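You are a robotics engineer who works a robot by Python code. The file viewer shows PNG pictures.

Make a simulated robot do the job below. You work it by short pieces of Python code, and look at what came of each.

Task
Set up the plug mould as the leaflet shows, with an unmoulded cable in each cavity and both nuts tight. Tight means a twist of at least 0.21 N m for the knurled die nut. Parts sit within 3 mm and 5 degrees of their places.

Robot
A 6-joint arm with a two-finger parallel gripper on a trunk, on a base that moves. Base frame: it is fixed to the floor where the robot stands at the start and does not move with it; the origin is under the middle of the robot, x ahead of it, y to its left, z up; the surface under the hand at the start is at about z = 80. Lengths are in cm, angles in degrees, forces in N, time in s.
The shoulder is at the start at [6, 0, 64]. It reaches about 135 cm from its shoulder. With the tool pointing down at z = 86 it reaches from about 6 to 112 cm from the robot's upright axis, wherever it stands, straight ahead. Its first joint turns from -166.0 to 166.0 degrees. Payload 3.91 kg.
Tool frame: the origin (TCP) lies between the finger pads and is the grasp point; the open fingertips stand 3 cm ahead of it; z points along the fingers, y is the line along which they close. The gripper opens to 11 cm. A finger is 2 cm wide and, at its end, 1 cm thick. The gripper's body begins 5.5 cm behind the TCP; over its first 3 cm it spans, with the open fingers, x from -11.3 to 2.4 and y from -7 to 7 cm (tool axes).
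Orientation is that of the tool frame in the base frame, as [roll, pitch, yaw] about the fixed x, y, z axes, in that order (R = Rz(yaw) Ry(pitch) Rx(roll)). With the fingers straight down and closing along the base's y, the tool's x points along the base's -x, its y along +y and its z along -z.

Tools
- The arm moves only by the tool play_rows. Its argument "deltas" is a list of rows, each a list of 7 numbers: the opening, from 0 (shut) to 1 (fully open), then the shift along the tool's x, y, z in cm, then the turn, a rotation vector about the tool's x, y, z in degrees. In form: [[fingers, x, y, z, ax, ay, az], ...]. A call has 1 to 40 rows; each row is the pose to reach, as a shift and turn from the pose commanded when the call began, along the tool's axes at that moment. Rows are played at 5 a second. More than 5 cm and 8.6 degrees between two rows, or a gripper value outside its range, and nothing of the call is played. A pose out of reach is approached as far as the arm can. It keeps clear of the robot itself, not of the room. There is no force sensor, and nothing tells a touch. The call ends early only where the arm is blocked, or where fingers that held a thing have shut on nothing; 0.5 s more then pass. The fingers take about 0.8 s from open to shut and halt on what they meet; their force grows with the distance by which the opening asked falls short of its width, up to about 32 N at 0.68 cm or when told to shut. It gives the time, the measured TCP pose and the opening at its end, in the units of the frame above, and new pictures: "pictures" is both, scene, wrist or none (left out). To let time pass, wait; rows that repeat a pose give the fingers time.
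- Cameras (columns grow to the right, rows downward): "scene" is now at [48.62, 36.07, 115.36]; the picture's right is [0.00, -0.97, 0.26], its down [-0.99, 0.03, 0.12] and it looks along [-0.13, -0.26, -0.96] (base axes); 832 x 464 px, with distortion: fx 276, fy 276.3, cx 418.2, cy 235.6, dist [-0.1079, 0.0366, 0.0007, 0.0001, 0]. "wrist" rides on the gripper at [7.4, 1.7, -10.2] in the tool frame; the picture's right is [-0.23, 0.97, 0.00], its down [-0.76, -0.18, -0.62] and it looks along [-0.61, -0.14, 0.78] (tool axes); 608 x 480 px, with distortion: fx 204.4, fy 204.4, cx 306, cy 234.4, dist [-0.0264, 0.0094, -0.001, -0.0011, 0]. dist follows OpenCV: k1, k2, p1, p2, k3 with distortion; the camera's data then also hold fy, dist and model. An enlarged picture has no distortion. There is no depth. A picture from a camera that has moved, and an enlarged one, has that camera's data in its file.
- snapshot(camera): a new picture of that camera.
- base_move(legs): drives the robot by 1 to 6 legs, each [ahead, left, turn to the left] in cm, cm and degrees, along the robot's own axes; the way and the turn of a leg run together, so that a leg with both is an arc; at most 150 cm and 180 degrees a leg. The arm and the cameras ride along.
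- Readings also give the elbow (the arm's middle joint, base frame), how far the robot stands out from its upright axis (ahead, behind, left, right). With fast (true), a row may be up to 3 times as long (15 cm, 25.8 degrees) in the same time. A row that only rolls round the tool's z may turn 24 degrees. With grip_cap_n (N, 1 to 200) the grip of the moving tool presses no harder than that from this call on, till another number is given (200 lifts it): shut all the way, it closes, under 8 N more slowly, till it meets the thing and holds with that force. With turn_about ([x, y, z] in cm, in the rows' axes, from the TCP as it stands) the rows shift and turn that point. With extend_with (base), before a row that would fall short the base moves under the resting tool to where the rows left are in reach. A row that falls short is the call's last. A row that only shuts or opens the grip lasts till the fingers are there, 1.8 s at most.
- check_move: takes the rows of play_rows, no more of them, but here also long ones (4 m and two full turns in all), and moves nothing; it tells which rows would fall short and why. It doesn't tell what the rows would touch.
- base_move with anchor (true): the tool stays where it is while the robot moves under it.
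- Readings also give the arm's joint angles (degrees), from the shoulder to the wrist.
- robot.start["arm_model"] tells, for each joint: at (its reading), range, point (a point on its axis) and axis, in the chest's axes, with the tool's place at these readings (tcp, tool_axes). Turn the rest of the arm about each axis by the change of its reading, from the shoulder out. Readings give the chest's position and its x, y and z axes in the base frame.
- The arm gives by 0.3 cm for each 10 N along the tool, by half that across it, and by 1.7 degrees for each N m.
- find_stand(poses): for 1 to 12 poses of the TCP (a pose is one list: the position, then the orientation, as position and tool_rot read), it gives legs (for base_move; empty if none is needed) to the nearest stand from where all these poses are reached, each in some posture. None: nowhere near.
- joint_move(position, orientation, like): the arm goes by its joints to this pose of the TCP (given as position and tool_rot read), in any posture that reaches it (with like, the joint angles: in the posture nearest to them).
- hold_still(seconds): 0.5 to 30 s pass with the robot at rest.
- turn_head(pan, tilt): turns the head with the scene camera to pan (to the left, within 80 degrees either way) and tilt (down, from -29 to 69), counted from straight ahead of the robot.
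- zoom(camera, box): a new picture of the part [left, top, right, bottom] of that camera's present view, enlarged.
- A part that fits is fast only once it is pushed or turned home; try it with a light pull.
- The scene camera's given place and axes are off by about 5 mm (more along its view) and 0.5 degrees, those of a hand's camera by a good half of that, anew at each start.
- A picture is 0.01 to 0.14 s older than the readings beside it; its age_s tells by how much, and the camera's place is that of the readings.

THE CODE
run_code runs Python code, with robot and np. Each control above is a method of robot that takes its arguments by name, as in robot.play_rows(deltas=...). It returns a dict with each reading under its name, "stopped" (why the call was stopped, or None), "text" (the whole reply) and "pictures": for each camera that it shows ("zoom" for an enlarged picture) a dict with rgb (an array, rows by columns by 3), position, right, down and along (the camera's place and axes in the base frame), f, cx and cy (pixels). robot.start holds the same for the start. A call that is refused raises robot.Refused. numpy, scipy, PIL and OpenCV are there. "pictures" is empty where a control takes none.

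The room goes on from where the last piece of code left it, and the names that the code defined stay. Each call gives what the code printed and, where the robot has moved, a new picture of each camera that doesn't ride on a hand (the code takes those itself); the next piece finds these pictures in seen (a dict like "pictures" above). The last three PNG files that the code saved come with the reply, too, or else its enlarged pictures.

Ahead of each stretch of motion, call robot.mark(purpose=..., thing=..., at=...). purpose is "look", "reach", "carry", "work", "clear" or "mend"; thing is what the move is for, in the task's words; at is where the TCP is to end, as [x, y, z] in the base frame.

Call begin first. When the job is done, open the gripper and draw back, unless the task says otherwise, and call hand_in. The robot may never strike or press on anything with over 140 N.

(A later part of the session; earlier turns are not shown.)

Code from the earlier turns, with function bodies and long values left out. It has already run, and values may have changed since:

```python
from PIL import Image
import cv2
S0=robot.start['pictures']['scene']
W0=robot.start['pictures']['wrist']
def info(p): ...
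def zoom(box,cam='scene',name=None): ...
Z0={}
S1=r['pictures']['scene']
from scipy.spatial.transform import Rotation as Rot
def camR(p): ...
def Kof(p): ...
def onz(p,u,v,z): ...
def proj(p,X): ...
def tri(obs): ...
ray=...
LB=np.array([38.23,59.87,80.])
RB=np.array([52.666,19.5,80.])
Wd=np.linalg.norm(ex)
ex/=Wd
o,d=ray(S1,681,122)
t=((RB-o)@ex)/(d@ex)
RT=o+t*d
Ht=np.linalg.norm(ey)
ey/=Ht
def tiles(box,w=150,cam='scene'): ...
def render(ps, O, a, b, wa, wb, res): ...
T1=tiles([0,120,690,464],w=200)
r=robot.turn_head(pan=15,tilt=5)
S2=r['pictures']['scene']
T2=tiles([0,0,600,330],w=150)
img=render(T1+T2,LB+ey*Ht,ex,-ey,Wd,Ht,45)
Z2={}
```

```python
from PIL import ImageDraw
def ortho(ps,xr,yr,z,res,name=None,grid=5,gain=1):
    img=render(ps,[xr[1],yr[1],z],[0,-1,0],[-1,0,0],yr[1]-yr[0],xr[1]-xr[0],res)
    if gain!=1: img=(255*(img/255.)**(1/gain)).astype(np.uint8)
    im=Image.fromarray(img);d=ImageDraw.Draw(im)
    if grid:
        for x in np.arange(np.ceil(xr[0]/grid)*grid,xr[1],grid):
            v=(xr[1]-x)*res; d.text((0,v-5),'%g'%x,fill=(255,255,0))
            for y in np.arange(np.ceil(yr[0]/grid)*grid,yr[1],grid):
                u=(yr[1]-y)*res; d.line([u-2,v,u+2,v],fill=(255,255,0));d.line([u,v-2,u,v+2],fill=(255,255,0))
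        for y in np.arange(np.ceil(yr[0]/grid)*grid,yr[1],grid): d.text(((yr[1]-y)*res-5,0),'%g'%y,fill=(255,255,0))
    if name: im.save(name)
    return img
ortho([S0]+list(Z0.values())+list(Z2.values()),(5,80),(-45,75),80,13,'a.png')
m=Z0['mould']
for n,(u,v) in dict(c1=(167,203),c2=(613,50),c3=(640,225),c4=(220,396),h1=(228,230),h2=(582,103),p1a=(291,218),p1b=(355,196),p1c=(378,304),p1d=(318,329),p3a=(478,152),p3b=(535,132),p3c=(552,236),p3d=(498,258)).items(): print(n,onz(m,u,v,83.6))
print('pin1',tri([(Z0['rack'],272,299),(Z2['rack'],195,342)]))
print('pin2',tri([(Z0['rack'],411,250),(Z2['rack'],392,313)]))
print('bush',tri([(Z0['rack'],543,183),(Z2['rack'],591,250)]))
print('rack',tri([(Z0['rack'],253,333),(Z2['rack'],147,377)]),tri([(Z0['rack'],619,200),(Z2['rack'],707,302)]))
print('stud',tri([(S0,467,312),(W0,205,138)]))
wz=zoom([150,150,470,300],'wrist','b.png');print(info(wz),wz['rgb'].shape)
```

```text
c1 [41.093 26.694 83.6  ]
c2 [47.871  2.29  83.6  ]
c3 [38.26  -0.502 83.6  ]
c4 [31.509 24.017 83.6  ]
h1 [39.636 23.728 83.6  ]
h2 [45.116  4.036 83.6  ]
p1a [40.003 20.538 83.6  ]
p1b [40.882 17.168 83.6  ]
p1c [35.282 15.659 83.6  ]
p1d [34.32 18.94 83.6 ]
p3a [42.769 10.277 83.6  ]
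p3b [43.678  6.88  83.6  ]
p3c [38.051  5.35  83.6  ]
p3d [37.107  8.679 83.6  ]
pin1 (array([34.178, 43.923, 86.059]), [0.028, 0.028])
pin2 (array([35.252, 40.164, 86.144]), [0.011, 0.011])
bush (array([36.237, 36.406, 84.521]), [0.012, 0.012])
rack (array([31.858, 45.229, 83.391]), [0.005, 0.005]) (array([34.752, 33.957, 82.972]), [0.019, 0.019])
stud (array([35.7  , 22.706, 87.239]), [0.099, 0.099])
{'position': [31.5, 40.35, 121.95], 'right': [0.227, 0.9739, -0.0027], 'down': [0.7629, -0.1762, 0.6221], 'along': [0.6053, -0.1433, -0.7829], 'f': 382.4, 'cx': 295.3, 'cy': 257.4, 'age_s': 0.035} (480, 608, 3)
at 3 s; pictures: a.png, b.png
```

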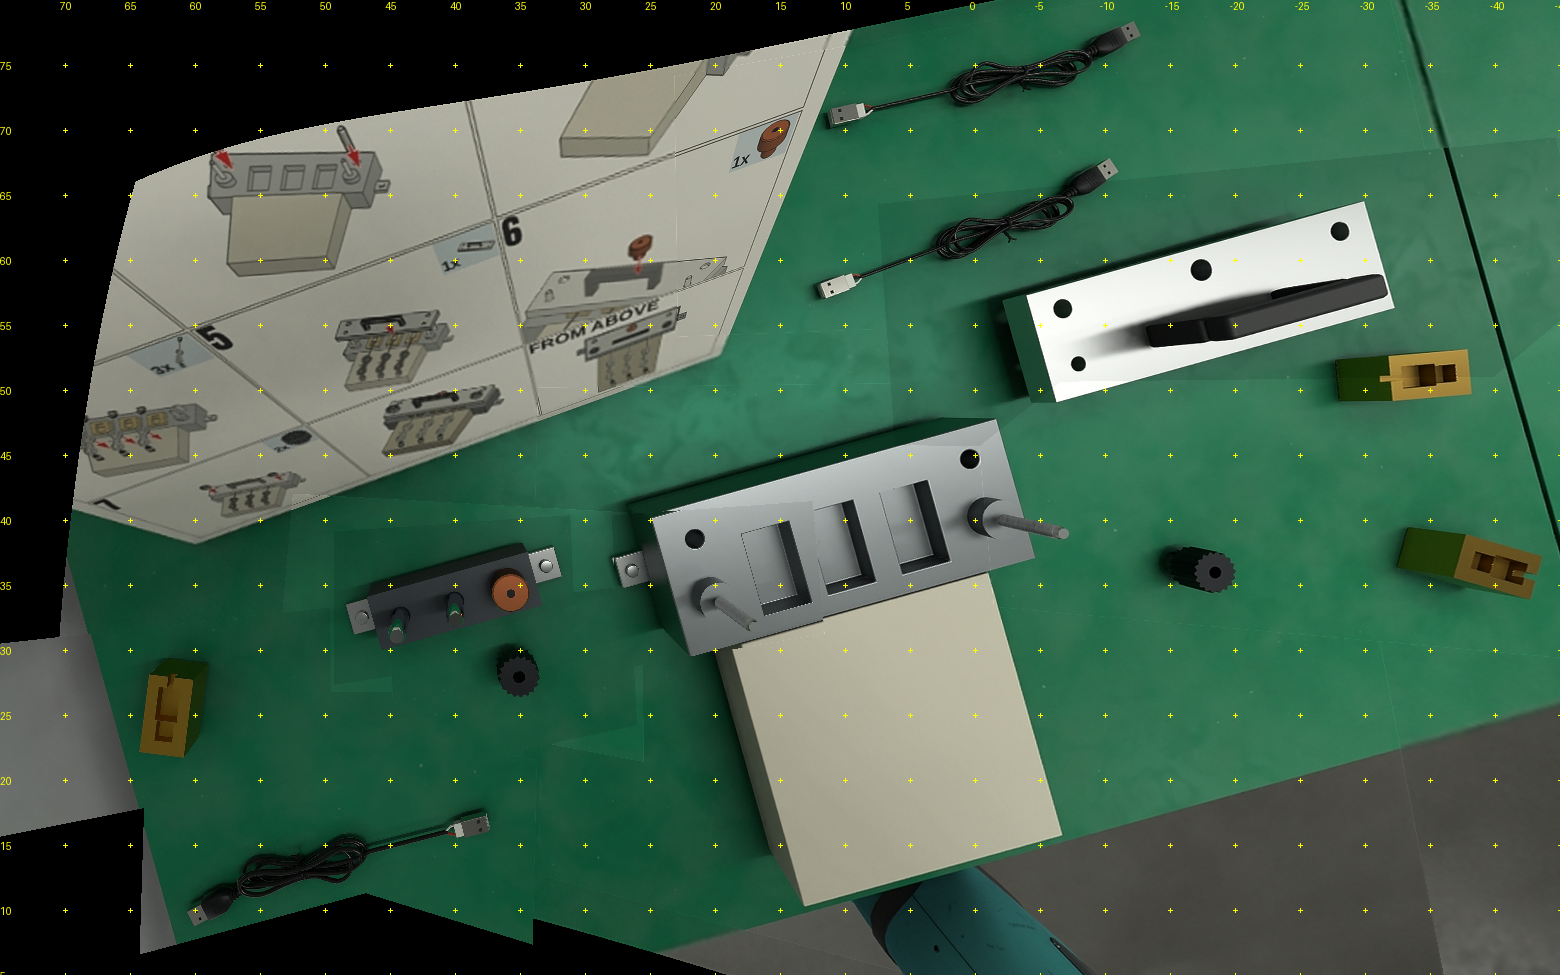

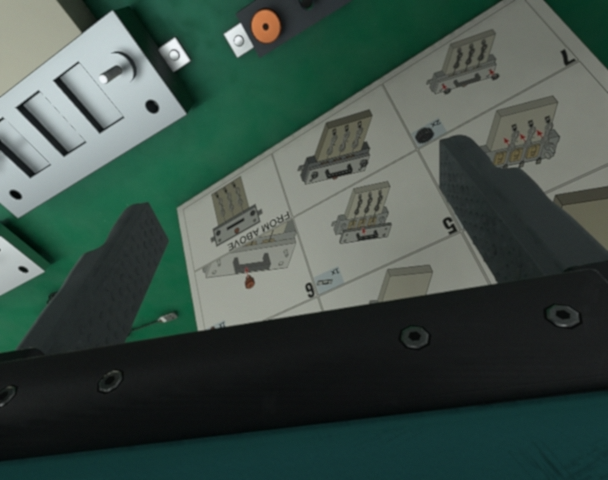

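```python
robot.mark(purpose='look',thing='table edge and upper arm',at=robot.start['position'])
r=robot.turn_head(pan=0,tilt=25); S3=r['pictures']['scene'];print(info(S3));print(r['text'])
LAST=r
Image.fromarray(S3['rgb']).resize((1664,928),Image.LANCZOS).save('a.png')
```

```text
{'position': [45.66, 38.55, 115.06], 'right': [0.0, -1.0, 0.0024], 'down': [-0.906, 0.001, 0.4233], 'along': [-0.4233, -0.0022, -0.906], 'f': 276.0, 'cx': 418.2, 'cy': 235.6, 'fy': 276.3, 'dist': [-0.1079, 0.0366, 0.0007, 0.0001, 0.0], 'model': 'radial', 'age_s': 0.04}
time_s: 4.0
position: [38.78, 38.65, 111.6]
tool_rot: [-180.0, 0.0, -179.9]
finger_gap: 11.01
joint angles: [-49.7, -8.1, 0.0, 93.6, 0.0, 94.6, 49.7]
elbow: [3.49, -2.84, 123.05]
robot x, y, heading: [-0.27, -0.13, 0.3]
stands out: [50.2, 30.5, 45.6, 30.5]
chest position: [6.08, 0.03, 63.97]
chest axes: [[1.0, 0.0, -0.0018], [0.0, 1.0, -0.001], [0.0018, 0.001, 1.0]]
head pan, tilt: [0.0, 24.9]
at 4 s; pictures: scene, a.png
```

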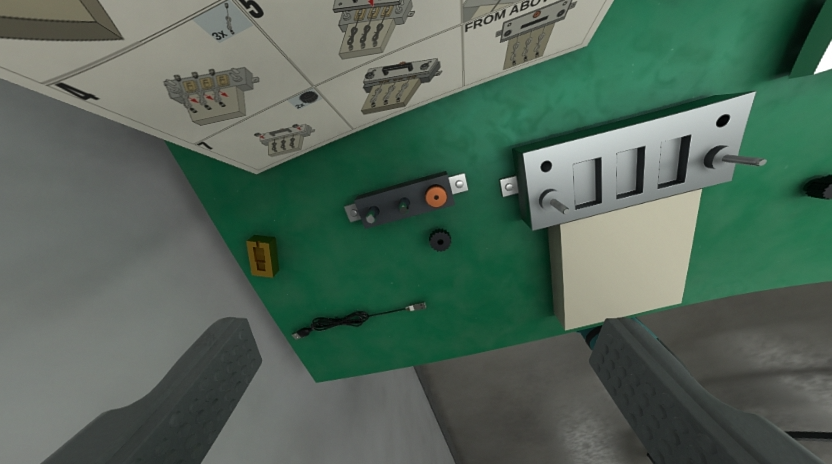

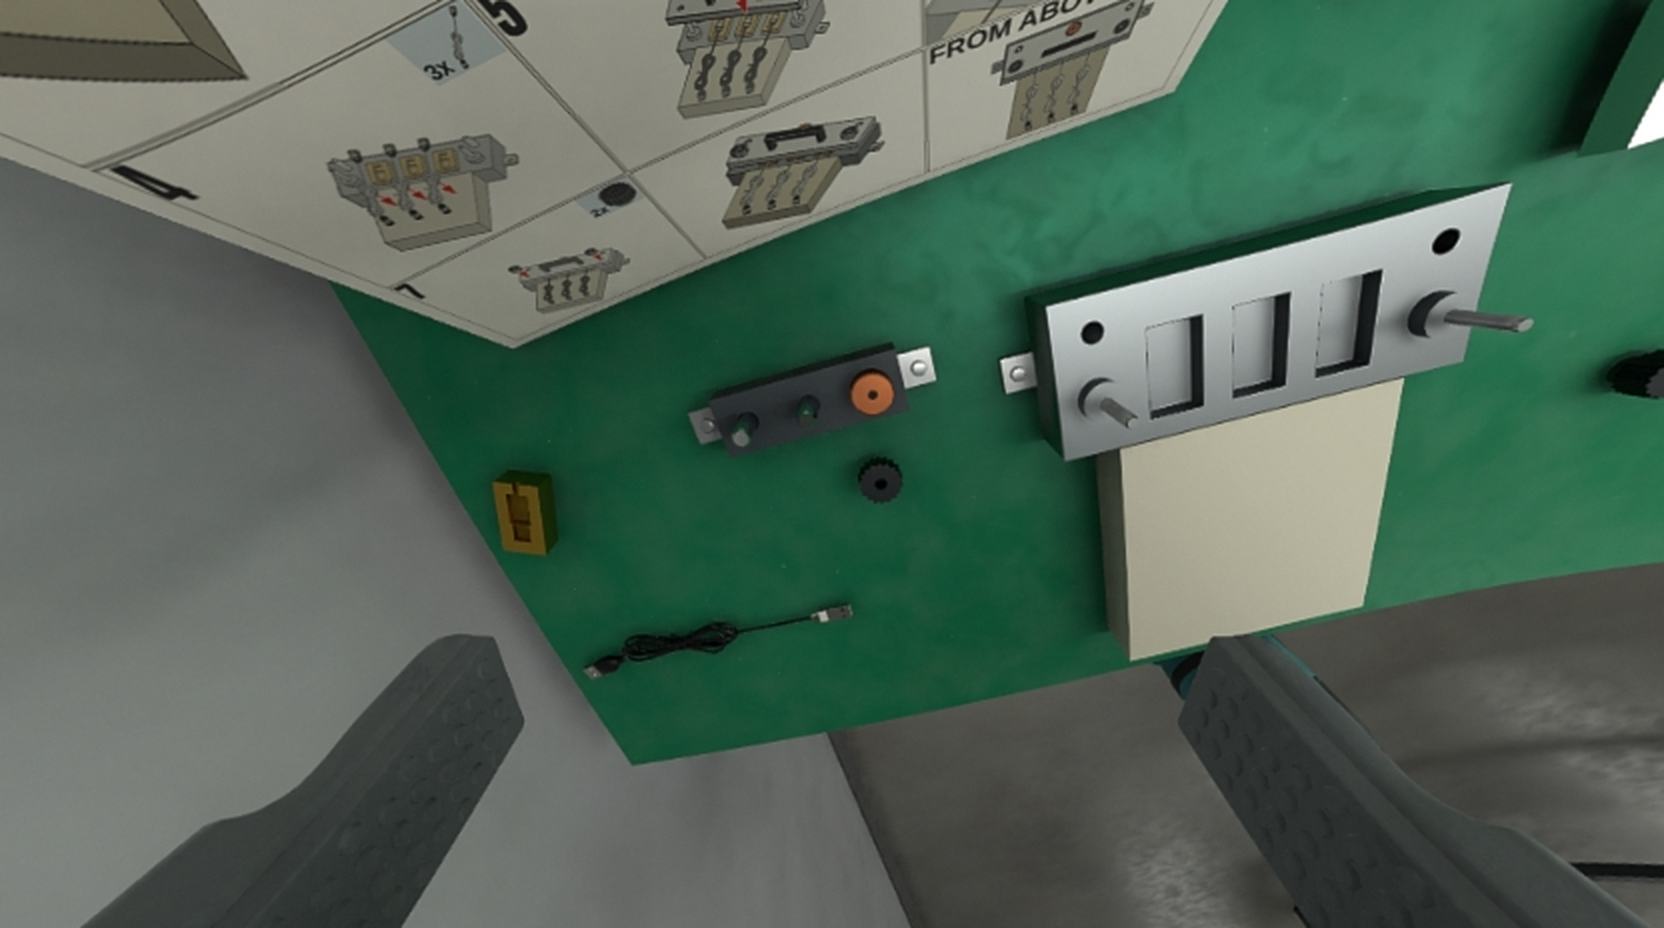

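```python
print('wall-floor',onz(S3,415,367.5,0),onz(S3,456,463,0))
print('table left edge',onz(S3,166,142,80),onz(S3,316,382,80))
print('table front',onz(S3,575,332,80),onz(S3,830,282,80))
for u,v in [(768,333),(783,325),(605,427),(635,452),(740,455)]: print('chair',onz(S0,u,v,0),onz(S0,u,v,45))
Z3={}
Z3['fl']=zoom([150,300,290,378],name='a.png');Z3['fr']=zoom([560,300,700,378],name='b.png')
Z3['rack']=zoom([335,160,475,238],name='c.png')
Z3['ins3']=zoom([195,218,335,296]);Z3['cab3']=zoom([288,280,432,360]);Z3['nut']=zoom([370,200,510,278])
Z3['mL']=zoom([495,140,665,235]);Z3['mR']=zoom([600,88,790,194])
for k in ['fl','fr','rack']: print(info(Z3[k]))
```

```text
wall-floor [-96.806  40.228   0.   ] [-216.13     6.908    0.   ]
table left edge [42.675 71.041 80.   ] [-2.428 58.569 80.   ]
table front [10.463 10.727 80.   ] [ 21.093 -27.504  80.   ]
chair [ -54.559 -285.399    0.   ] [ -14.311 -159.999   45.   ]
chair [ -49.406 -301.26     0.   ] [ -11.168 -169.673   45.   ]
chair [ -98.964 -123.556    0.   ] [-41.394 -61.288  45.   ]
chair [-127.671 -155.516    0.   ] [-58.903 -80.782  45.   ]
chair [-158.364 -270.854    0.   ] [ -77.623 -151.128   45.   ]
{'position': [45.66, 38.55, 115.06], 'right': [0.0, -1.0, 0.0024], 'down': [-0.906, 0.001, 0.4233], 'along': [-0.4233, -0.0022, -0.906], 'f': 1441.1, 'cx': 1520.1, 'cy': -344.6, 'age_s': 0.04}
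{'position': [45.66, 38.55, 115.06], 'right': [0.0, -1.0, 0.0024], 'down': [-0.906, 0.001, 0.4233], 'along': [-0.4233, -0.0022, -0.906], 'f': 1441.9, 'cx': -765.3, 'cy': -345.4, 'age_s': 0.04}
{'position': [45.66, 38.55, 115.06], 'right': [0.0, -1.0, 0.0024], 'down': [-0.906, 0.001, 0.4233], 'along': [-0.4233, -0.0022, -0.906], 'f': 1602.6, 'cx': 494.8, 'cy': 446.7, 'age_s': 0.04}
at 4 s; pictures: a.png, b.png, c.png
```

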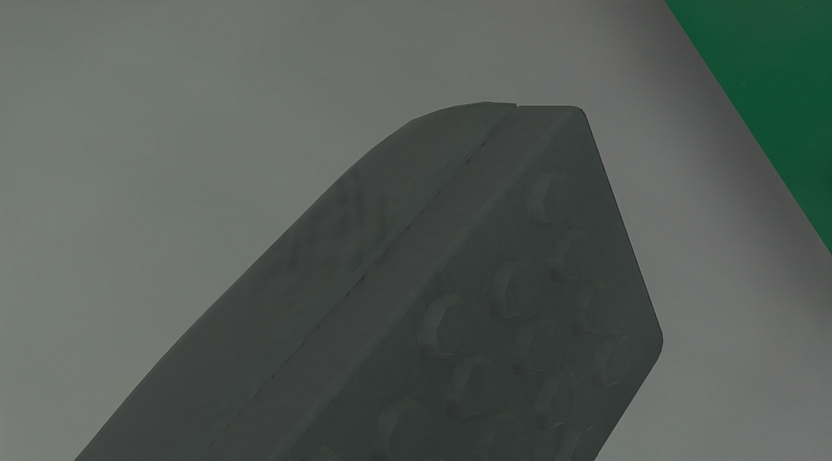

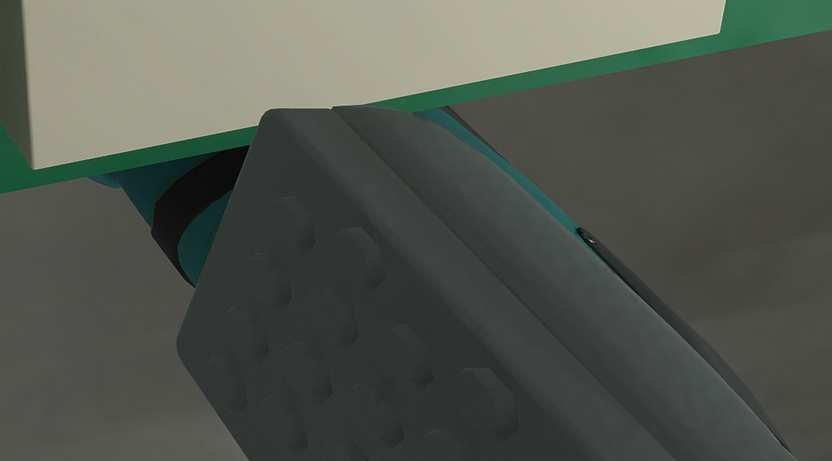

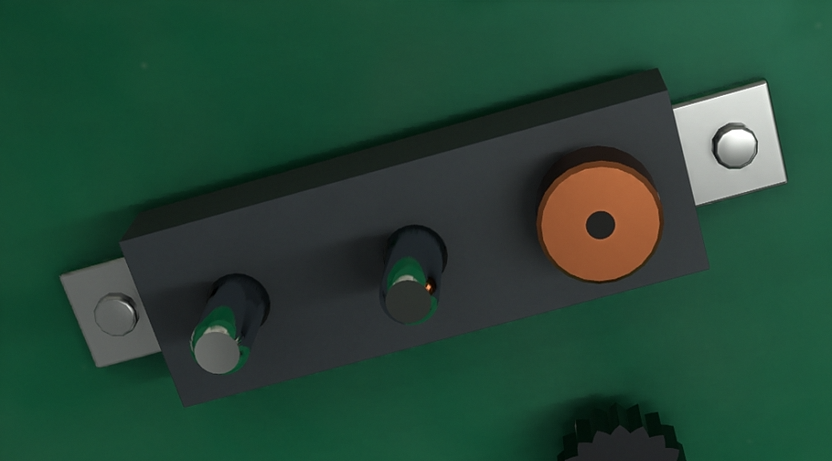

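```python
def Rof(rpy): return Rot.from_euler('xyz',rpy,degrees=True).as_matrix()
def pose(r): return np.array(r['position'],float),Rof(r['tool_rot'])
P,R=pose(LAST)
def intool(p,P,R):
    q=dict(p); q['position']=R.T@(np.array(p['position'])-P)
    for k in ['right','down','along']: q[k]=R.T@np.array(p[k])
    return q
def onplane(p,u,v,n,c):
    o,d=ray(p,u,v); n=np.array(n,float); return o+d*(c-o@n)/(d@n)
print(info(intool(S3,P,R)))
fl=intool(Z3['fl'],P,R);fr=intool(Z3['fr'],P,R)
print(onplane(fl,583,106,[0,1,0],5.505),onplane(fl,666,348,[0,1,0],5.505))
print(onplane(fr,262,109,[0,1,0],-5.505),onplane(fr,174,348,[0,1,0],-5.505))
print(S3['position'].tolist(),S3['right'].tolist(), LAST['position'])
a=zoom([170,190,270,270],'wrist','a.png');b=zoom([360,155,460,235],'wrist','b.png');c=zoom([258,45,368,132],'wrist','c.png')
WZ3=dict(fr=a,fl=b,rack=c)
WZ3['mould']=zoom([110,100,255,215],'wrist')
for k in WZ3: print(info(intool(WZ3[k],P,R)))
```

```text
{'position': [-6.8798, -0.112, -3.46], 'right': [0.0017, -1.0, -0.0024], 'down': [0.906, 0.0026, -0.4233], 'along': [0.4233, -0.0015, 0.906], 'f': 276.0, 'cx': 418.2, 'cy': 235.6, 'fy': 276.3, 'dist': [-0.1079, 0.0366, 0.0007, 0.0001, 0.0], 'model': 'radial', 'age_s': 0.04}
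[-0.78   5.505  3.243] [1.252 5.505 3.214]
[-1.51  -5.505  2.37 ] [ 0.239 -5.505  2.34 ]
[45.66, 38.55, 115.06] [0.0, -1.0, 0.0024] [38.78, 38.65, 111.6]
{'position': [7.277, 1.7127, -10.35], 'right': [-0.2288, 0.9734, 0.0026], 'down': [-0.7626, -0.1776, -0.6221], 'along': [-0.605, -0.1444, 0.7829], 'f': 1215.0, 'cx': 818.7, 'cy': 265.7, 'age_s': 0.037}
{'position': [7.277, 1.7127, -10.35], 'right': [-0.2288, 0.9734, 0.0026], 'down': [-0.7626, -0.1776, -0.6221], 'along': [-0.605, -0.1444, 0.7829], 'f': 1207.4, 'cx': -318.3, 'cy': 475.4, 'age_s': 0.037}
{'position': [7.277, 1.7127, -10.35], 'right': [-0.2288, 0.9734, 0.0026], 'down': [-0.7626, -0.1776, -0.6221], 'along': [-0.605, -0.1444, 0.7829], 'f': 1099.2, 'cx': 264.3, 'cy': 1033.3, 'age_s': 0.037}
{'position': [7.277, 1.7127, -10.35], 'right': [-0.2288, 0.9734, 0.0026], 'down': [-0.7626, -0.1776, -0.6221], 'along': [-0.605, -0.1444, 0.7829], 'f': 840.0, 'cx': 816.9, 'cy': 559.5, 'age_s': 0.037}
at 4 s; pictures: a.png, b.png, c.png
```

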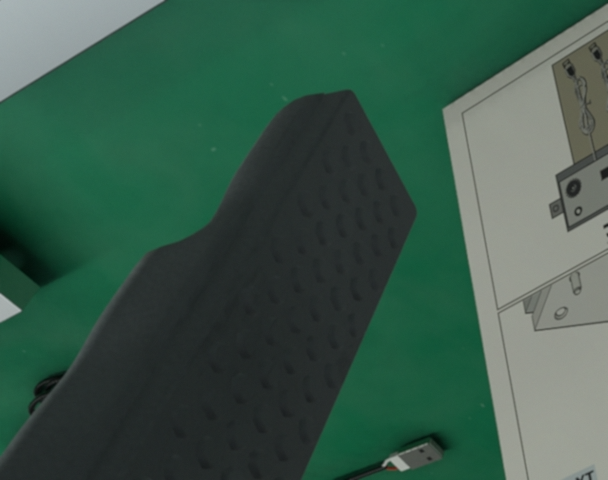

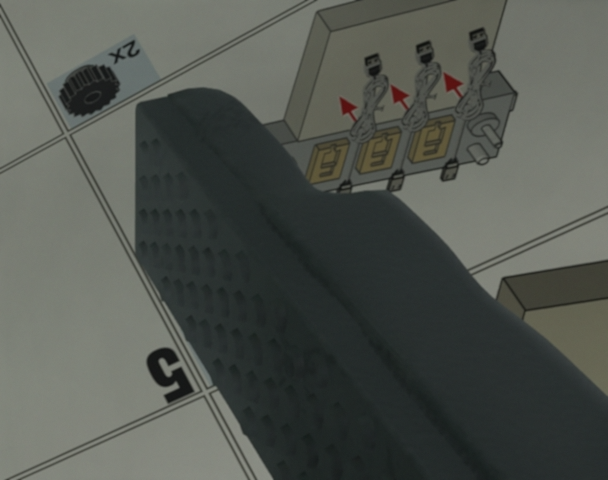

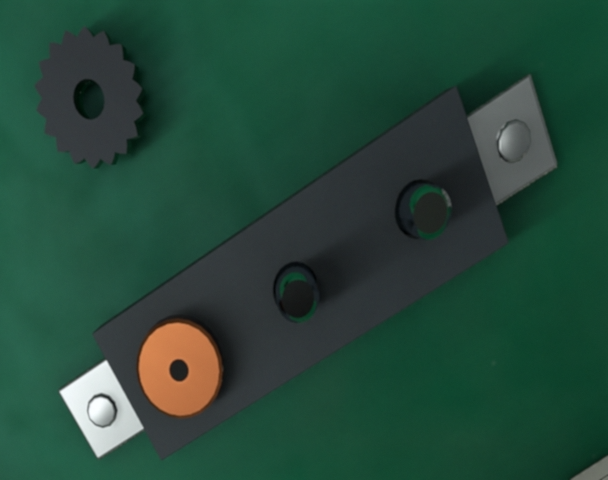

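```python
import time
ST=[]
def station(r,sw=220,ww=160,wbox=(40,0,600,300),sbox=(0,0,832,464)):
    t=time.time()
    s=dict(r={k:v for k,v in r.items() if k not in('pictures','text')})
    s['P'],s['R']=pose(r); s['gap']=r['finger_gap']
    s['scene0']=robot.snapshot(camera='scene')['pictures']['scene'];s['wrist0']=robot.snapshot(camera='wrist')['pictures']['wrist']
    s['scene']=tiles(sbox,sw) if sw else []; s['wrist']=tiles(wbox,ww,'wrist') if ww else []
    s['i']=len(ST);ST.append(s)
    for c in('scene','wrist'):
        for p in s[c]+[s[c+'0']]: p['cam']=c;p['st']=s['i']
    print('station',s['i'],len(s['scene']),len(s['wrist']),round(time.time()-t,1),'s'); return s
s0=station(LAST)
ortho(s0['scene'],(5,60),(-20,70),80,16,'a.png',gain=1.3)
ortho(s0['wrist'],(5,60),(-20,70),80,16,'b.png',gain=1.3)
```

```text
station 0 25 12 28.4 s
at 4 s; pictures: a.png, b.png
```

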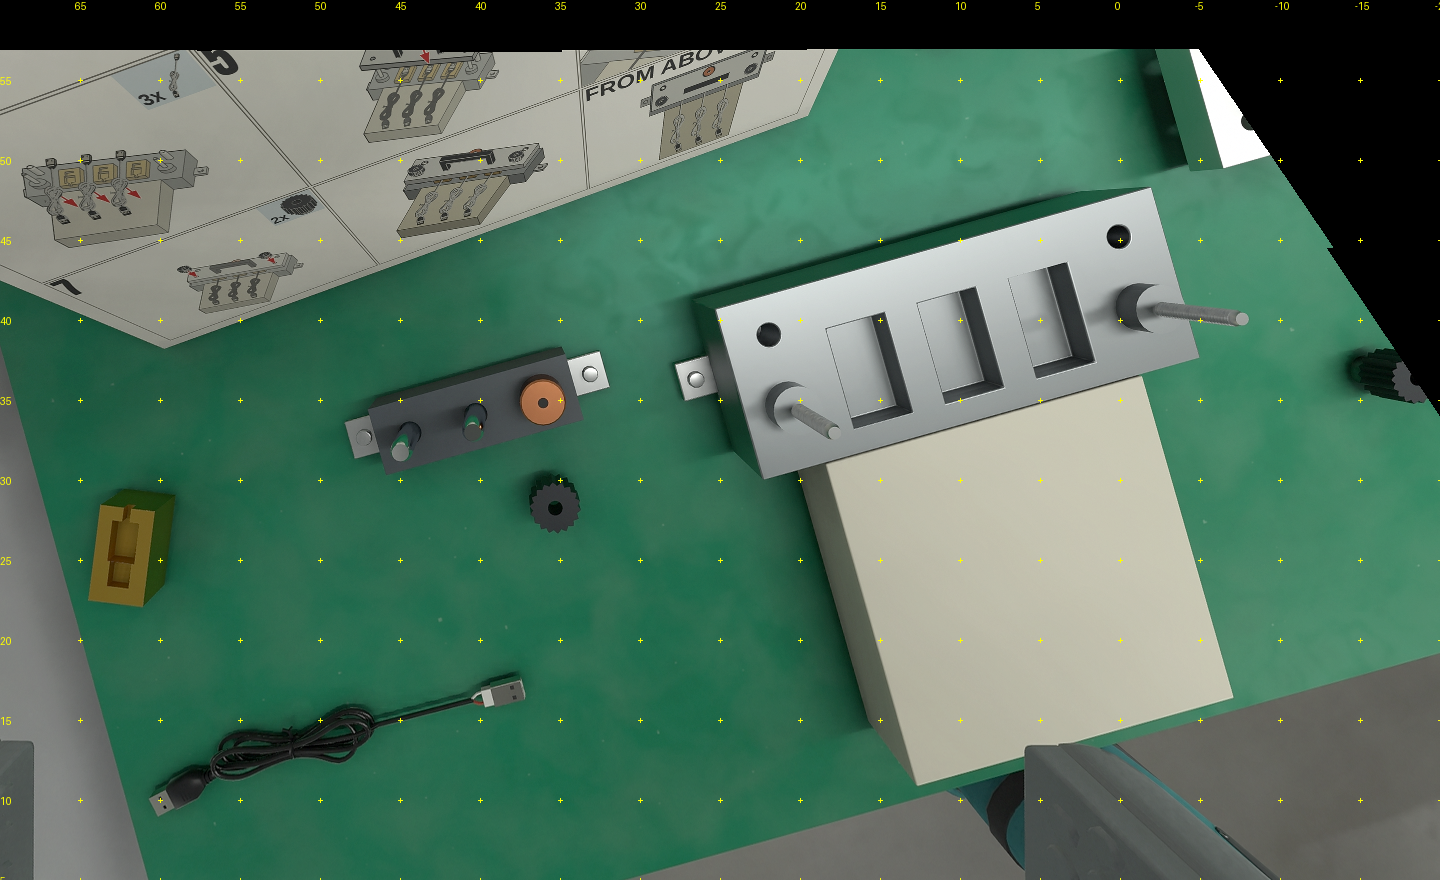

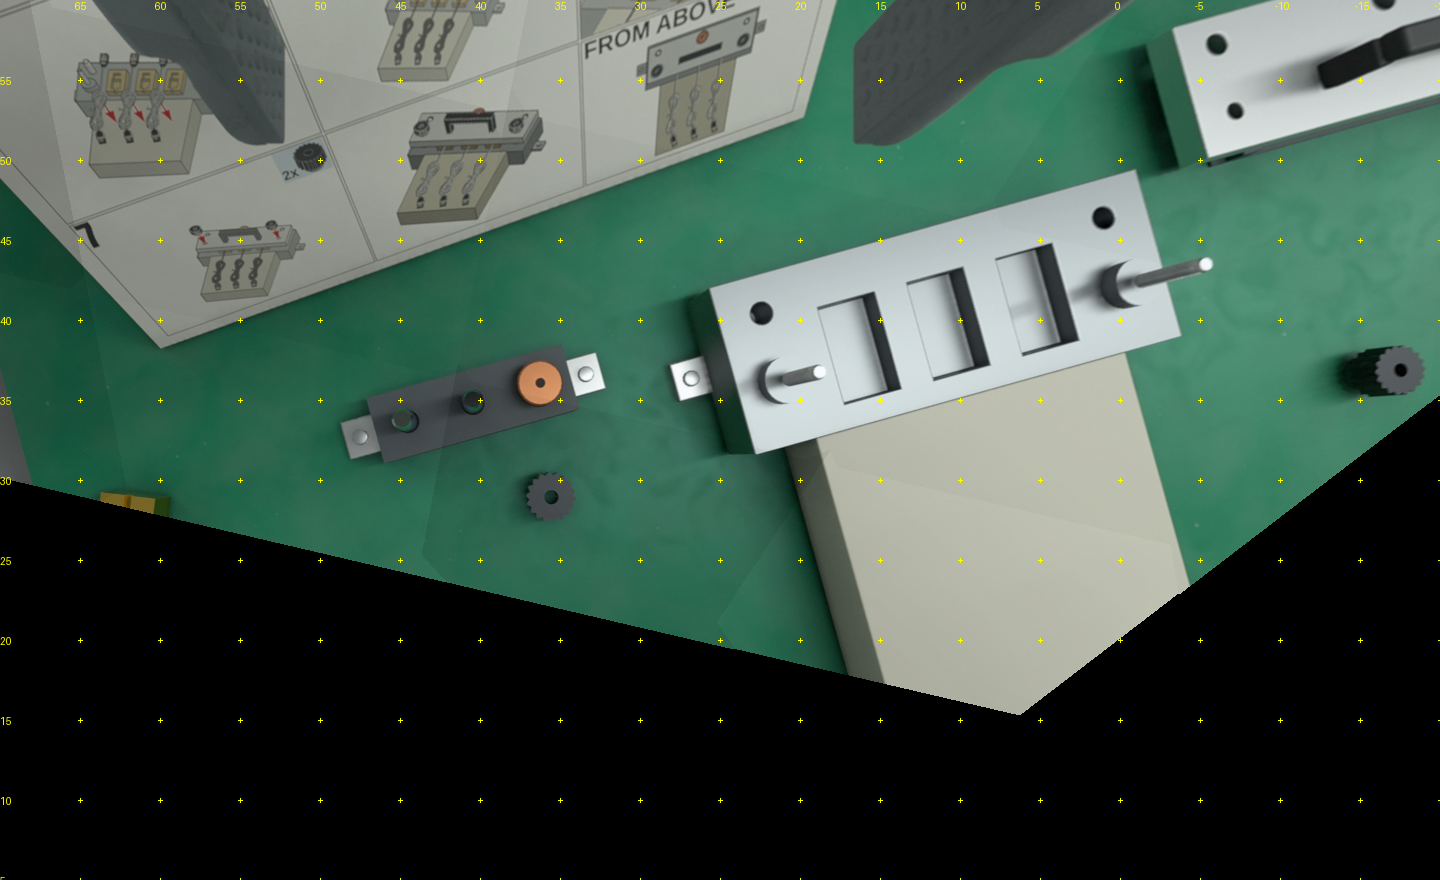

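```python
R0=np.diag([-1.,1,-1])
def Rq(q): return Rot.from_rotvec([q[4],q[5],0],degrees=True).as_matrix()@Rot.from_euler('z',q[3],degrees=True).as_matrix()@R0
def qof(P,R,near=0):
    M=R@R0.T; z=M[:,2]; ax=np.cross([0,0,1],z); s=np.linalg.norm(ax); rv=ax/max(s,1e-12)*np.arctan2(s,z[2])
    Y=Rot.from_rotvec(-rv).as_matrix()@M; psi=np.degrees(np.arctan2(Y[1,0],Y[0,0])); psi+=360*round((near-psi)/360)
    return np.array([*P,psi,*np.degrees(rv[:2])])
robot.mark(purpose='reach',thing='a stand from which all mould parts are reached clear of the table edge',at=[28.8,38.6,111.6])
r=robot.base_move(legs=[[-10,0,0]]);LAST=r
print(r['text']); print(info(r['pictures']['scene']))
s1=station(r)
for s in ST: print(info(intool(s['scene0'],s['P'],s['R'])));print(info(intool(s['wrist0'],s['P'],s['R'])))
```

```text
time_s: 5.5
position: [28.73, 38.59, 111.69]
tool_rot: [-180.0, 0.0, -179.9]
finger_gap: 11.01
joint angles: [-49.7, -8.1, 0.0, 93.5, 0.0, 94.6, 49.7]
elbow: [-6.69, -2.8, 122.97]
robot x, y, heading: [-10.21, 0.0, -0.1]
stands out: [50.2, 30.5, 45.6, 30.5]
chest position: [-4.06, 0.08, 63.99]
chest axes: [[1.0, 0.0001, -0.0017], [-0.0001, 1.0, -0.001], [0.0017, 0.001, 1.0]]
head pan, tilt: [0.0, 24.9]
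{'position': [35.52, 38.55, 115.07], 'right': [0.0001, -1.0, 0.0024], 'down': [-0.906, 0.001, 0.4233], 'along': [-0.4233, -0.0022, -0.906], 'f': 276.0, 'cx': 418.2, 'cy': 235.6, 'fy': 276.3, 'dist': [-0.1079, 0.0366, 0.0007, 0.0001, 0.0], 'model': 'radial', 'age_s': 0.046}
station 1 25 12 26.2 s
{'position': [-6.8798, -0.112, -3.46], 'right': [0.0017, -1.0, -0.0024], 'down': [0.906, 0.0026, -0.4233], 'along': [0.4233, -0.0015, 0.906], 'f': 276.0, 'cx': 418.2, 'cy': 235.6, 'fy': 276.3, 'dist': [-0.1079, 0.0366, 0.0007, 0.0001, 0.0], 'model': 'radial', 'age_s': 0.04, 'cam': 'scene', 'st': 0}
{'position': [7.277, 1.7127, -10.35], 'right': [-0.2288, 0.9734, 0.0026], 'down': [-0.7626, -0.1776, -0.6221], 'along': [-0.605, -0.1444, 0.7829], 'f': 204.4, 'cx': 306.0, 'cy': 234.4, 'fy': 204.4, 'dist': [-0.0264, 0.0094, -0.001, -0.0011, 0.0], 'model': 'radial', 'age_s': 0.037, 'cam': 'wrist', 'st': 0}
{'position': [-6.7899, -0.0519, -3.38], 'right': [0.0016, -1.0, -0.0024], 'down': [0.906, 0.0026, -0.4233], 'along': [0.4233, -0.0015, 0.906], 'f': 276.0, 'cx': 418.2, 'cy': 235.6, 'fy': 276.3, 'dist': [-0.1079, 0.0366, 0.0007, 0.0001, 0.0], 'model': 'radial', 'age_s': 0.046, 'cam': 'scene', 'st': 1}
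{'position': [7.357, 1.7528, -10.23], 'right': [-0.2297, 0.9733, 0.0021], 'down': [-0.7615, -0.1784, -0.6231], 'along': [-0.6061, -0.1448, 0.7821], 'f': 204.4, 'cx': 306.0, 'cy': 234.4, 'fy': 204.4, 'dist': [-0.0264, 0.0094, -0.001, -0.0011, 0.0], 'model': 'radial', 'age_s': 0.044, 'cam': 'wrist', 'st': 1}
at 6 s; pictures: scene, 157_zoom.png, 158_zoom.png, 159_zoom.png
```

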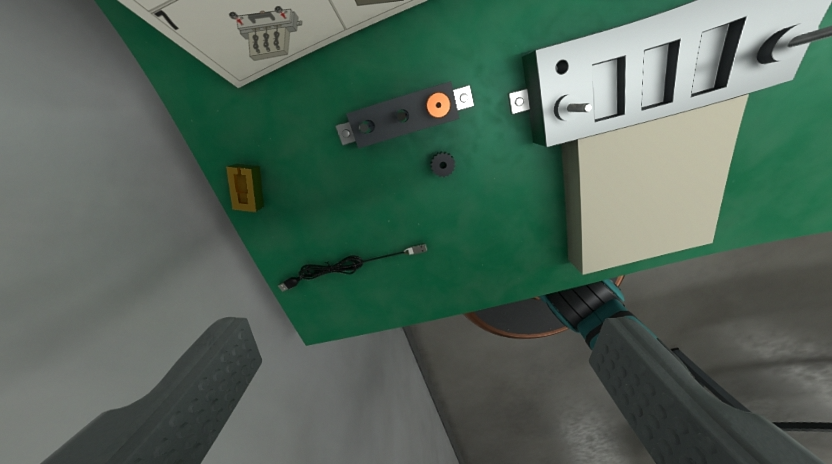

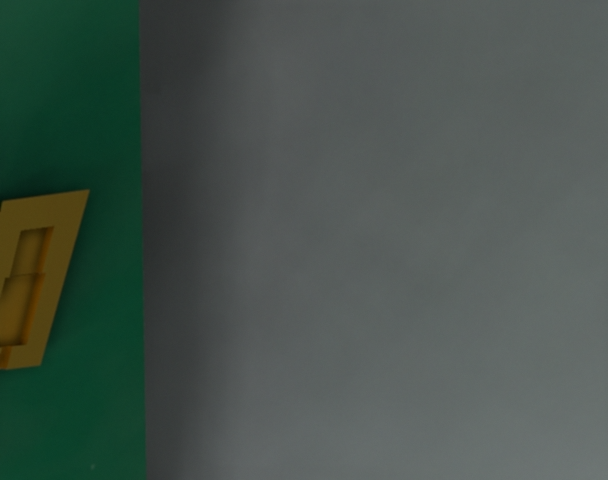

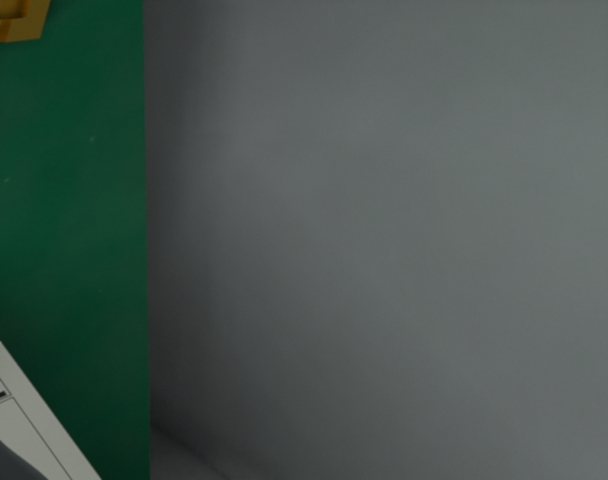

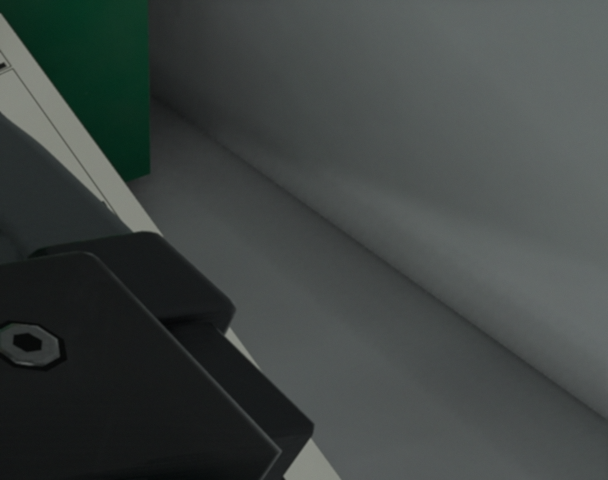

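```python
from scipy.optimize import least_squares
from scipy.spatial import cKDTree
def blank(): Image.new('RGB',(8,8)).save('a.png')
def T_(P,R): T=np.eye(4);T[:3,:3]=R;T[:3,3]=P;return T
def Tcam(p): return T_(np.array(p['position'],float),camR(p))
def Tv(x): return T_(x[:3],Rot.from_rotvec(x[3:6],degrees=True).as_matrix())
inv=np.linalg.inv
def meanT(Ts): return T_(np.mean([T[:3,3] for T in Ts],0),Rot.from_matrix([T[:3,:3] for T in Ts]).mean().as_matrix())
CREP={c:meanT([inv(T_(s['P'],s['R']))@Tcam(s[c+'0']) for s in ST]) for c in('scene','wrist')}
CAL={c:CREP[c].copy() for c in CREP}
def Ttool(s): return Tcam(s['scene0'])@inv(CREP['scene'])
def cal(p,T=None):
    T=(Ttool(ST[p['st']]) if T is None else T)@CAL[p['cam']]
    q=dict(p);q['position']=T[:3,3];q['right'],q['down'],q['along']=T[:3,0],T[:3,1],T[:3,2];return q
sift=cv2.SIFT_create(nfeatures=600,contrastThreshold=0.012,edgeThreshold=6)
def feats(s,c):
    if 'F'+c in s: return s['F'+c]
    N=[];D=[]
    for p in s[c]:
        g=cv2.cvtColor(p['rgb'],cv2.COLOR_RGB2GRAY); k,d=sift.detectAndCompute(g,None)
        if d is None: continue
        for kk,dd in zip(k,d):
            u,v=kk.pt[0]-0.25,kk.pt[1]-0.25
            if 8<u<g.shape[1]-8 and 8<v<g.shape[0]-8 and kk.size<14:
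                N.append([(u-p['cx'])/p['f'],(v-p['cy'])/p['f'],1]);D.append(np.sqrt(dd/dd.sum()))
    N=np.array(N).reshape(-1,3);N/=np.linalg.norm(N,axis=1,keepdims=True)
    s['F'+c]=(N,np.array(D,np.float32));return s['F'+c]
def pairs(a,b,tol=0.02):
    (Na,Da),(Nb,Db)=feats(ST[a[0]],a[1]),feats(ST[b[0]],b[1])
    if len(Na)<5 or len(Nb)<5: return None
    Ta=Ttool(ST[a[0]])@CAL[a[1]];Tb=Ttool(ST[b[0]])@CAL[b[1]]
    da=Na@Ta[:3,:3].T;db=Nb@Tb[:3,:3].T;t=Tb[:3,3]-Ta[:3,3]
    n=np.cross(da,t);n/=np.linalg.norm(n,axis=1,keepdims=True)
    S=Da@Db.T; S[np.abs(n@db.T)>tol]=0
    j=S.argmax(1);i=np.arange(len(j));s1=S[i,j];ok=(S.argmax(0)[j]==i)
    S2=np.where((Nb[j]@Nb.T)>np.cos(0.004),0,S).max(1)
    ok&=(np.sqrt(np.maximum(2-2*s1,0))<0.75*np.sqrt(np.maximum(2-2*S2,0)))&(s1>0.9)
    i=i[ok];j=j[ok];A=da[i];B=db[j];c=(A*B).sum(1)
    la=(A@t-c*(B@t))/(1-c*c+1e-12);X=Ta[:3,3]+A*la[:,None]
    ok=(la>4)&(la<80)&(X[:,2]>74)
    return dict(a=a,b=b,Na=Na[i][ok],Nb=Nb[j][ok],X=X[ok])
views=[(i,c) for i in range(2) for c in('scene','wrist')]
PR=[pairs(a,b) for k,a in enumerate(views) for b in views[k+1:]]
for m in PR: print(m['a'],m['b'],len(m['X']),(abs(m['X'][:,2]-80)<1.5).sum())
blank()
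```

```text
(0, 'scene') (0, 'wrist') 175 18
(0, 'scene') (1, 'scene') 122 62
(0, 'scene') (1, 'wrist') 106 15
(0, 'wrist') (1, 'scene') 28 5
(0, 'wrist') (1, 'wrist') 474 27
(1, 'scene') (1, 'wrist') 44 26
at 6 s; pictures: a.png
```

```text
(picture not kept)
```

```python
from scipy.ndimage import map_coordinates,gaussian_filter,gaussian_filter1d
def smooth(p):
    if 'sm' not in p: p['sm']=None
    return cv2.GaussianBlur(np.sqrt(p['rgb'].astype(np.float32)*255),(0,0),0.8)
def search(p,uv,nrm,w,sm=None,sig=None):
    sm=smooth(p) if sm is None else sm
    ts=np.arange(-w-1,w+1.01,0.25); tg=np.stack([-nrm[:,1],nrm[:,0]],1); pr=0
    for o in(-1,0,1):
        q=(uv[:,None,:]+o*tg[:,None,:]+ts[None,:,None]*nrm[:,None,:]).astype(np.float32)
        pr=pr+cv2.remap(sm,q[...,0],q[...,1],cv2.INTER_CUBIC,borderMode=cv2.BORDER_REPLICATE)/3
    g=np.linalg.norm(gaussian_filter1d(pr,2,axis=1,order=1,mode='nearest'),axis=2)*4
    gw=g*np.exp(-0.5*(ts/(sig or w))**2); loc=np.zeros_like(g,bool);loc[:,1:-1]=(g[:,1:-1]>=g[:,:-2])&(g[:,1:-1]>=g[:,2:])
    gw=np.where(loc&(abs(ts)<=w),gw,0)
    k=np.clip(gw.argmax(1),1,len(ts)-2);i=np.arange(len(k));a,b,c=g[i,k-1],g[i,k],g[i,k+1]
    t=ts[k]+0.25*np.clip(0.5*(a-c)/(a-2*b+c-1e-9),-1,1)
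    return uv+t[:,None]*nrm,np.where(gw.max(1)>0,b,0)
def edgepts(p,a,b,n=8,w=4):
    a=np.array(a,float);b=np.array(b,float);uv=a+np.linspace(0,1,n)[:,None]*(b-a);t=(b-a)/np.linalg.norm(b-a)
    return search(p,uv,np.tile([-t[1],t[0]],(n,1)),w)[0]
def nray(p,uv):
    uv=np.atleast_2d(uv);N=np.c_[(uv[:,0]-p['cx'])/p['f'],(uv[:,1]-p['cy'])/p['f'],np.ones(len(uv))];return N/np.linalg.norm(N,axis=1,keepdims=True)
FO=[]
for cam,p,sg,es in [('scene',Z3['fl'],1,{3:((524,106),(568,106)),1:((590,125),(658,325)),2:((655,365),(600,452))}),
 ('scene',Z3['fr'],-1,{3:((277,109),(323,109)),1:((255,130),(182,328)),2:((186,368),(242,452))}),
 ('wrist',WZ3['fr'],-1,{3:((328,94),(343,90)),1:((358,100),(412,200)),2:((412,225),(310,460))}),
 ('wrist',WZ3['fl'],1,{3:((144,100),(163,96)),1:((136,110),(136,245)),2:((142,268),(266,470))})]:
    for k,(a,b) in es.items(): FO.append((cam,sg,k,nray(p,edgepts(p,a,b,4 if k==3 else 8))))
def fres(C,g):
    a,b,c,rho=g;out=[]
    for cam,sg,k,N in FO:
        s=1 if cam=='scene' else -1
        if k==1: X=[0,sg*(b+rho),c-rho];e=[1,0,0];o=[0,-sg,1]
        if k==2: X=[s*(a-rho),sg*(b+rho),0];e=[0,0,1];o=[s,-sg,0]
        if k==3: X=[-s*(a-rho),0,c-rho];e=[0,1,0];o=[-s,0,1]
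        d=N@C[cam][:3,:3].T;n=np.cross(d,e);n/=np.linalg.norm(n,axis=1,keepdims=True);n*=np.sign(n@np.array(o))[:,None]
        out.append(n@(C[cam][:3,3]-X)-rho)
    return np.concatenate(out)
def epi(m,C,TT):
    Ta=TT[m['a'][0]]@C[m['a'][1]];Tb=TT[m['b'][0]]@C[m['b'][1]]
    A=m['Na']@Ta[:3,:3].T;B=m['Nb']@Tb[:3,:3].T;t=Tb[:3,3]-Ta[:3,3];t=t/np.linalg.norm(t)
    return (np.cross(A,B)@t)/np.sqrt((np.cross(A,t)**2).sum(1)+(np.cross(B,t)**2).sum(1))
def calibrate(x0=None):
    TT=[Ttool(s) for s in ST]
    def C_(x): return {'scene':CREP['scene']@Tv(x[:6]),'wrist':CREP['wrist']@Tv(x[6:12])}
    def res(x):
        C=C_(x)
        return np.concatenate([fres(C,x[12:16])/0.006]+[epi(m,C,TT)/0.0006 for m in PR if m]+[x[:12]/np.array([.6,.6,.8,.7,.7,.7]*2),(x[12:16]-[1,5.52,3,0.08])/[0.02,0.03,0.01,0.03]])
    x=np.r_[np.zeros(12),1,5.52,3,0.08] if x0 is None else x0
    for fs in(20,4,1.5): so=least_squares(res,x,loss='cauchy',f_scale=fs);x=so.x
    C=C_(x);print('x',x);print('sd',np.sqrt(np.diag(inv(so.jac.T@so.jac))));print('finger rms',np.sqrt((fres(C,x[12:16])**2).mean()))
    print([(m['a'][0],m['a'][1][0],m['b'][0],m['b'][1][0],len(m['X']),round(float(np.median(epi(m,C,TT)))*1e3,2),round(float(np.median(abs(epi(m,C,TT))))*1e3,2)) for m in PR if m and len(m['X'])>8])
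    CAL.update(C);return x
XC=calibrate()
for p in Z3.values(): p['cam']='scene';p['st']=0
for p in WZ3.values(): p['cam']='wrist';p['st']=0
a,b=cal(Z3['rack']),cal(WZ3['rack'])
print('pin1',tri([(a,217,353),(b,430,213)]),'pin2',tri([(a,407,302),(b,297,298)]),'bush',tri([(a,600.5,225),(b,178.5,370)]))
print('rack',tri([(a,184,406),(b,457,87)]),tri([(a,709,268),(b,94,333)]),tri([(a,120,241),(b,509,239)]))
```

```text
x [-0.297  0.077  0.124  0.136 -0.268 -0.13   0.106  0.07   0.228  0.043  0.233 -0.013  0.977  5.551  3.     0.057]
sd [0.005 0.011 0.021 0.038 0.025 0.013 0.006 0.012 0.029 0.033 0.019 0.016 0.011 0.012 0.01  0.035]
finger rms 0.006355281233872736
[(0, 's', 0, 'w', 175, 0.04, 0.3), (0, 's', 1, 's', 122, -0.16, 0.27), (0, 's', 1, 'w', 106, 0.03, 0.27), (0, 'w', 1, 's', 28, 0.11, 0.44), (0, 'w', 1, 'w', 474, -0.06, 0.18), (1, 's', 1, 'w', 44, 0.13, 0.29)]
pin1 (array([33.793, 44.468, 85.271]), [0.009, 0.009]) pin2 (array([34.851, 40.644, 85.219]), [0.011, 0.011]) bush (array([35.944, 36.803, 83.652]), [0.01, 0.01])
rack (array([31.384, 45.858, 82.368]), [0.026, 0.026]) (array([34.578, 34.399, 82.285]), [0.041, 0.041]) (array([35.1  , 46.98 , 82.073]), [0.029, 0.029])
at 6 s; pictures: none, as the robot has not moved
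```

```python
def plan(q0,g0,wps,acc=1.3):
    # wps: dicts q(6), g gap, v cm/row, b blend radius
    Q=[np.r_[q0,g0]]+[np.r_[w['q'],w['g']] for w in wps]
    def L(d): return np.maximum(np.maximum(np.linalg.norm(d[...,:3],axis=-1),np.linalg.norm(d[...,3:6],axis=-1)*4.6/8.2),abs(d[...,6])*1.0)
    pts=[Q[0]];vs=[wps[0].get('v',4.6)];cur=Q[0]
    for i,w in enumerate(wps):
        a,b=Q[i],Q[i+1];l=L(b-a);v=w.get('v',4.6)
        if i<len(wps)-1:
            c=Q[i+2];l2=L(c-b);bb=w.get('b',2.);b1,b2=(bb,bb) if np.isscalar(bb) else bb
            e=b+(a-b)*min(b1,L(b-cur))/max(l,1e-9);f=b+(c-b)*min(b2/max(l2,1e-9),0.5 if i<len(wps)-2 else 1)
        else: e=b
        for t in np.linspace(0,1,200)[1:]: pts.append(cur+(e-cur)*t);vs.append(v)
        if i<len(wps)-1:
            v2=wps[i+1].get('v',4.6)
            for t in np.linspace(0,1,100)[1:]: pts.append((1-t)**2*e+2*t*(1-t)*b+t*t*f);vs.append(v+(v2-v)*t)
            cur=f
    pts=np.array(pts);ds=L(np.diff(pts,axis=0));v=np.array(vs,float);v[0]=v[-1]=0
    for i in range(1,len(v)): v[i]=min(v[i],np.sqrt(v[i-1]**2+2*acc*ds[i-1]))
    for i in range(len(v)-2,-1,-1): v[i]=min(v[i],np.sqrt(v[i+1]**2+2*acc*ds[i]))
    t=np.r_[0,np.cumsum(ds/np.maximum((v[1:]+v[:-1])/2,1e-6))];n=max(1,int(np.ceil(t[-1])))
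    tt=np.linspace(0,t[-1],n+1)[1:]
    out=np.stack([np.interp(tt,t,pts[:,k]) for k in range(7)],1);out[-1]=Q[-1];return out
def rows_of(path,q0):
    Rc=Rq(q0);return [[float(np.clip(q[6]/11.,0,1)),*map(float,Rc.T@(q[:3]-q0[:3])),*map(float,Rot.from_matrix(Rc.T@Rq(q)).as_rotvec(degrees=True))] for q in path]
def Tnow():
    p=robot.snapshot(camera='scene')['pictures']['scene'];return Tcam(p)@inv(CREP['scene'])
T=Ttool(s1);CQ=qof(T[:3,3],T[:3,:3]);CG=11.0;print(CQ)
def report(r):
    global LAST,MQ,MT
    LAST=r;MT=Tnow();MQ=qof(MT[:3,3],MT[:3,:3],CQ[3])
    print('t',r['time_s'],'stop',r['stopped'],'| meas',MQ,'| meas-cmd',MQ-CQ,'| read-meas',np.array(r['position'])-MQ[:3],'| gap',r['finger_gap'],'| J',r['joint angles'])
def play(path,**kw):
    global CQ,CG
    for k in range(0,len(path),40):
        pp=path[k:k+40];r=robot.play_rows(deltas=rows_of(pp,CQ),**kw)
        CQ=np.array(pp[-1][:6],float);CG=float(pp[-1][6])
        if r['stopped']: print('STOPPED',r['text']);report(r);raise RuntimeError('stopped')
    report(r);return r
def W(x,y,z,psi,g=None,v=4.6,b=2.,tilt=(0,0)): return dict(q=np.array([x,y,z,psi,*tilt],float),g=CG if g is None else g,v=v,b=b)
def go(*wps,acc=1.3,**kw):
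    path=plan(CQ,CG,wps,acc);print(len(path),'rows');return play(path,**kw)
def check(*wps):
    path=plan(CQ,CG,wps);print(len(path),robot.check_move(deltas=rows_of(path[np.unique(np.linspace(0,len(path)-1,min(40,len(path))).astype(int))],CQ))['text'])
def mark(p,t,at): robot.mark(purpose=p,thing=t,at=[round(float(a),2) for a in at[:3]])
w=[W(33.79,44.47,91.5,15.5,2.6)]
check(*w)
mark('reach','guide pin',[33.79,44.47,86.6])
r=go(*w)
s2=station(r)
Image.fromarray(s2['wrist0']['rgb']).save('a.png')
```

```text
[ 28.685  38.62  111.65    0.101  -0.      0.   ]
9 every row is in reach
9 rows
t 8.9 stop None | meas [33.648 44.284 91.761 15.583  0.026  0.099] | meas-cmd [-0.142 -0.186  0.261  0.083  0.026  0.099] | read-meas [ 0.012 -0.134 -0.071] | gap 2.54 | J [-49.5, -0.5, 0.0, 106.7, 0.0, 73.8, 34.0]
station 2 25 12 26.5 s
at 9 s; pictures: scene, a.png
```

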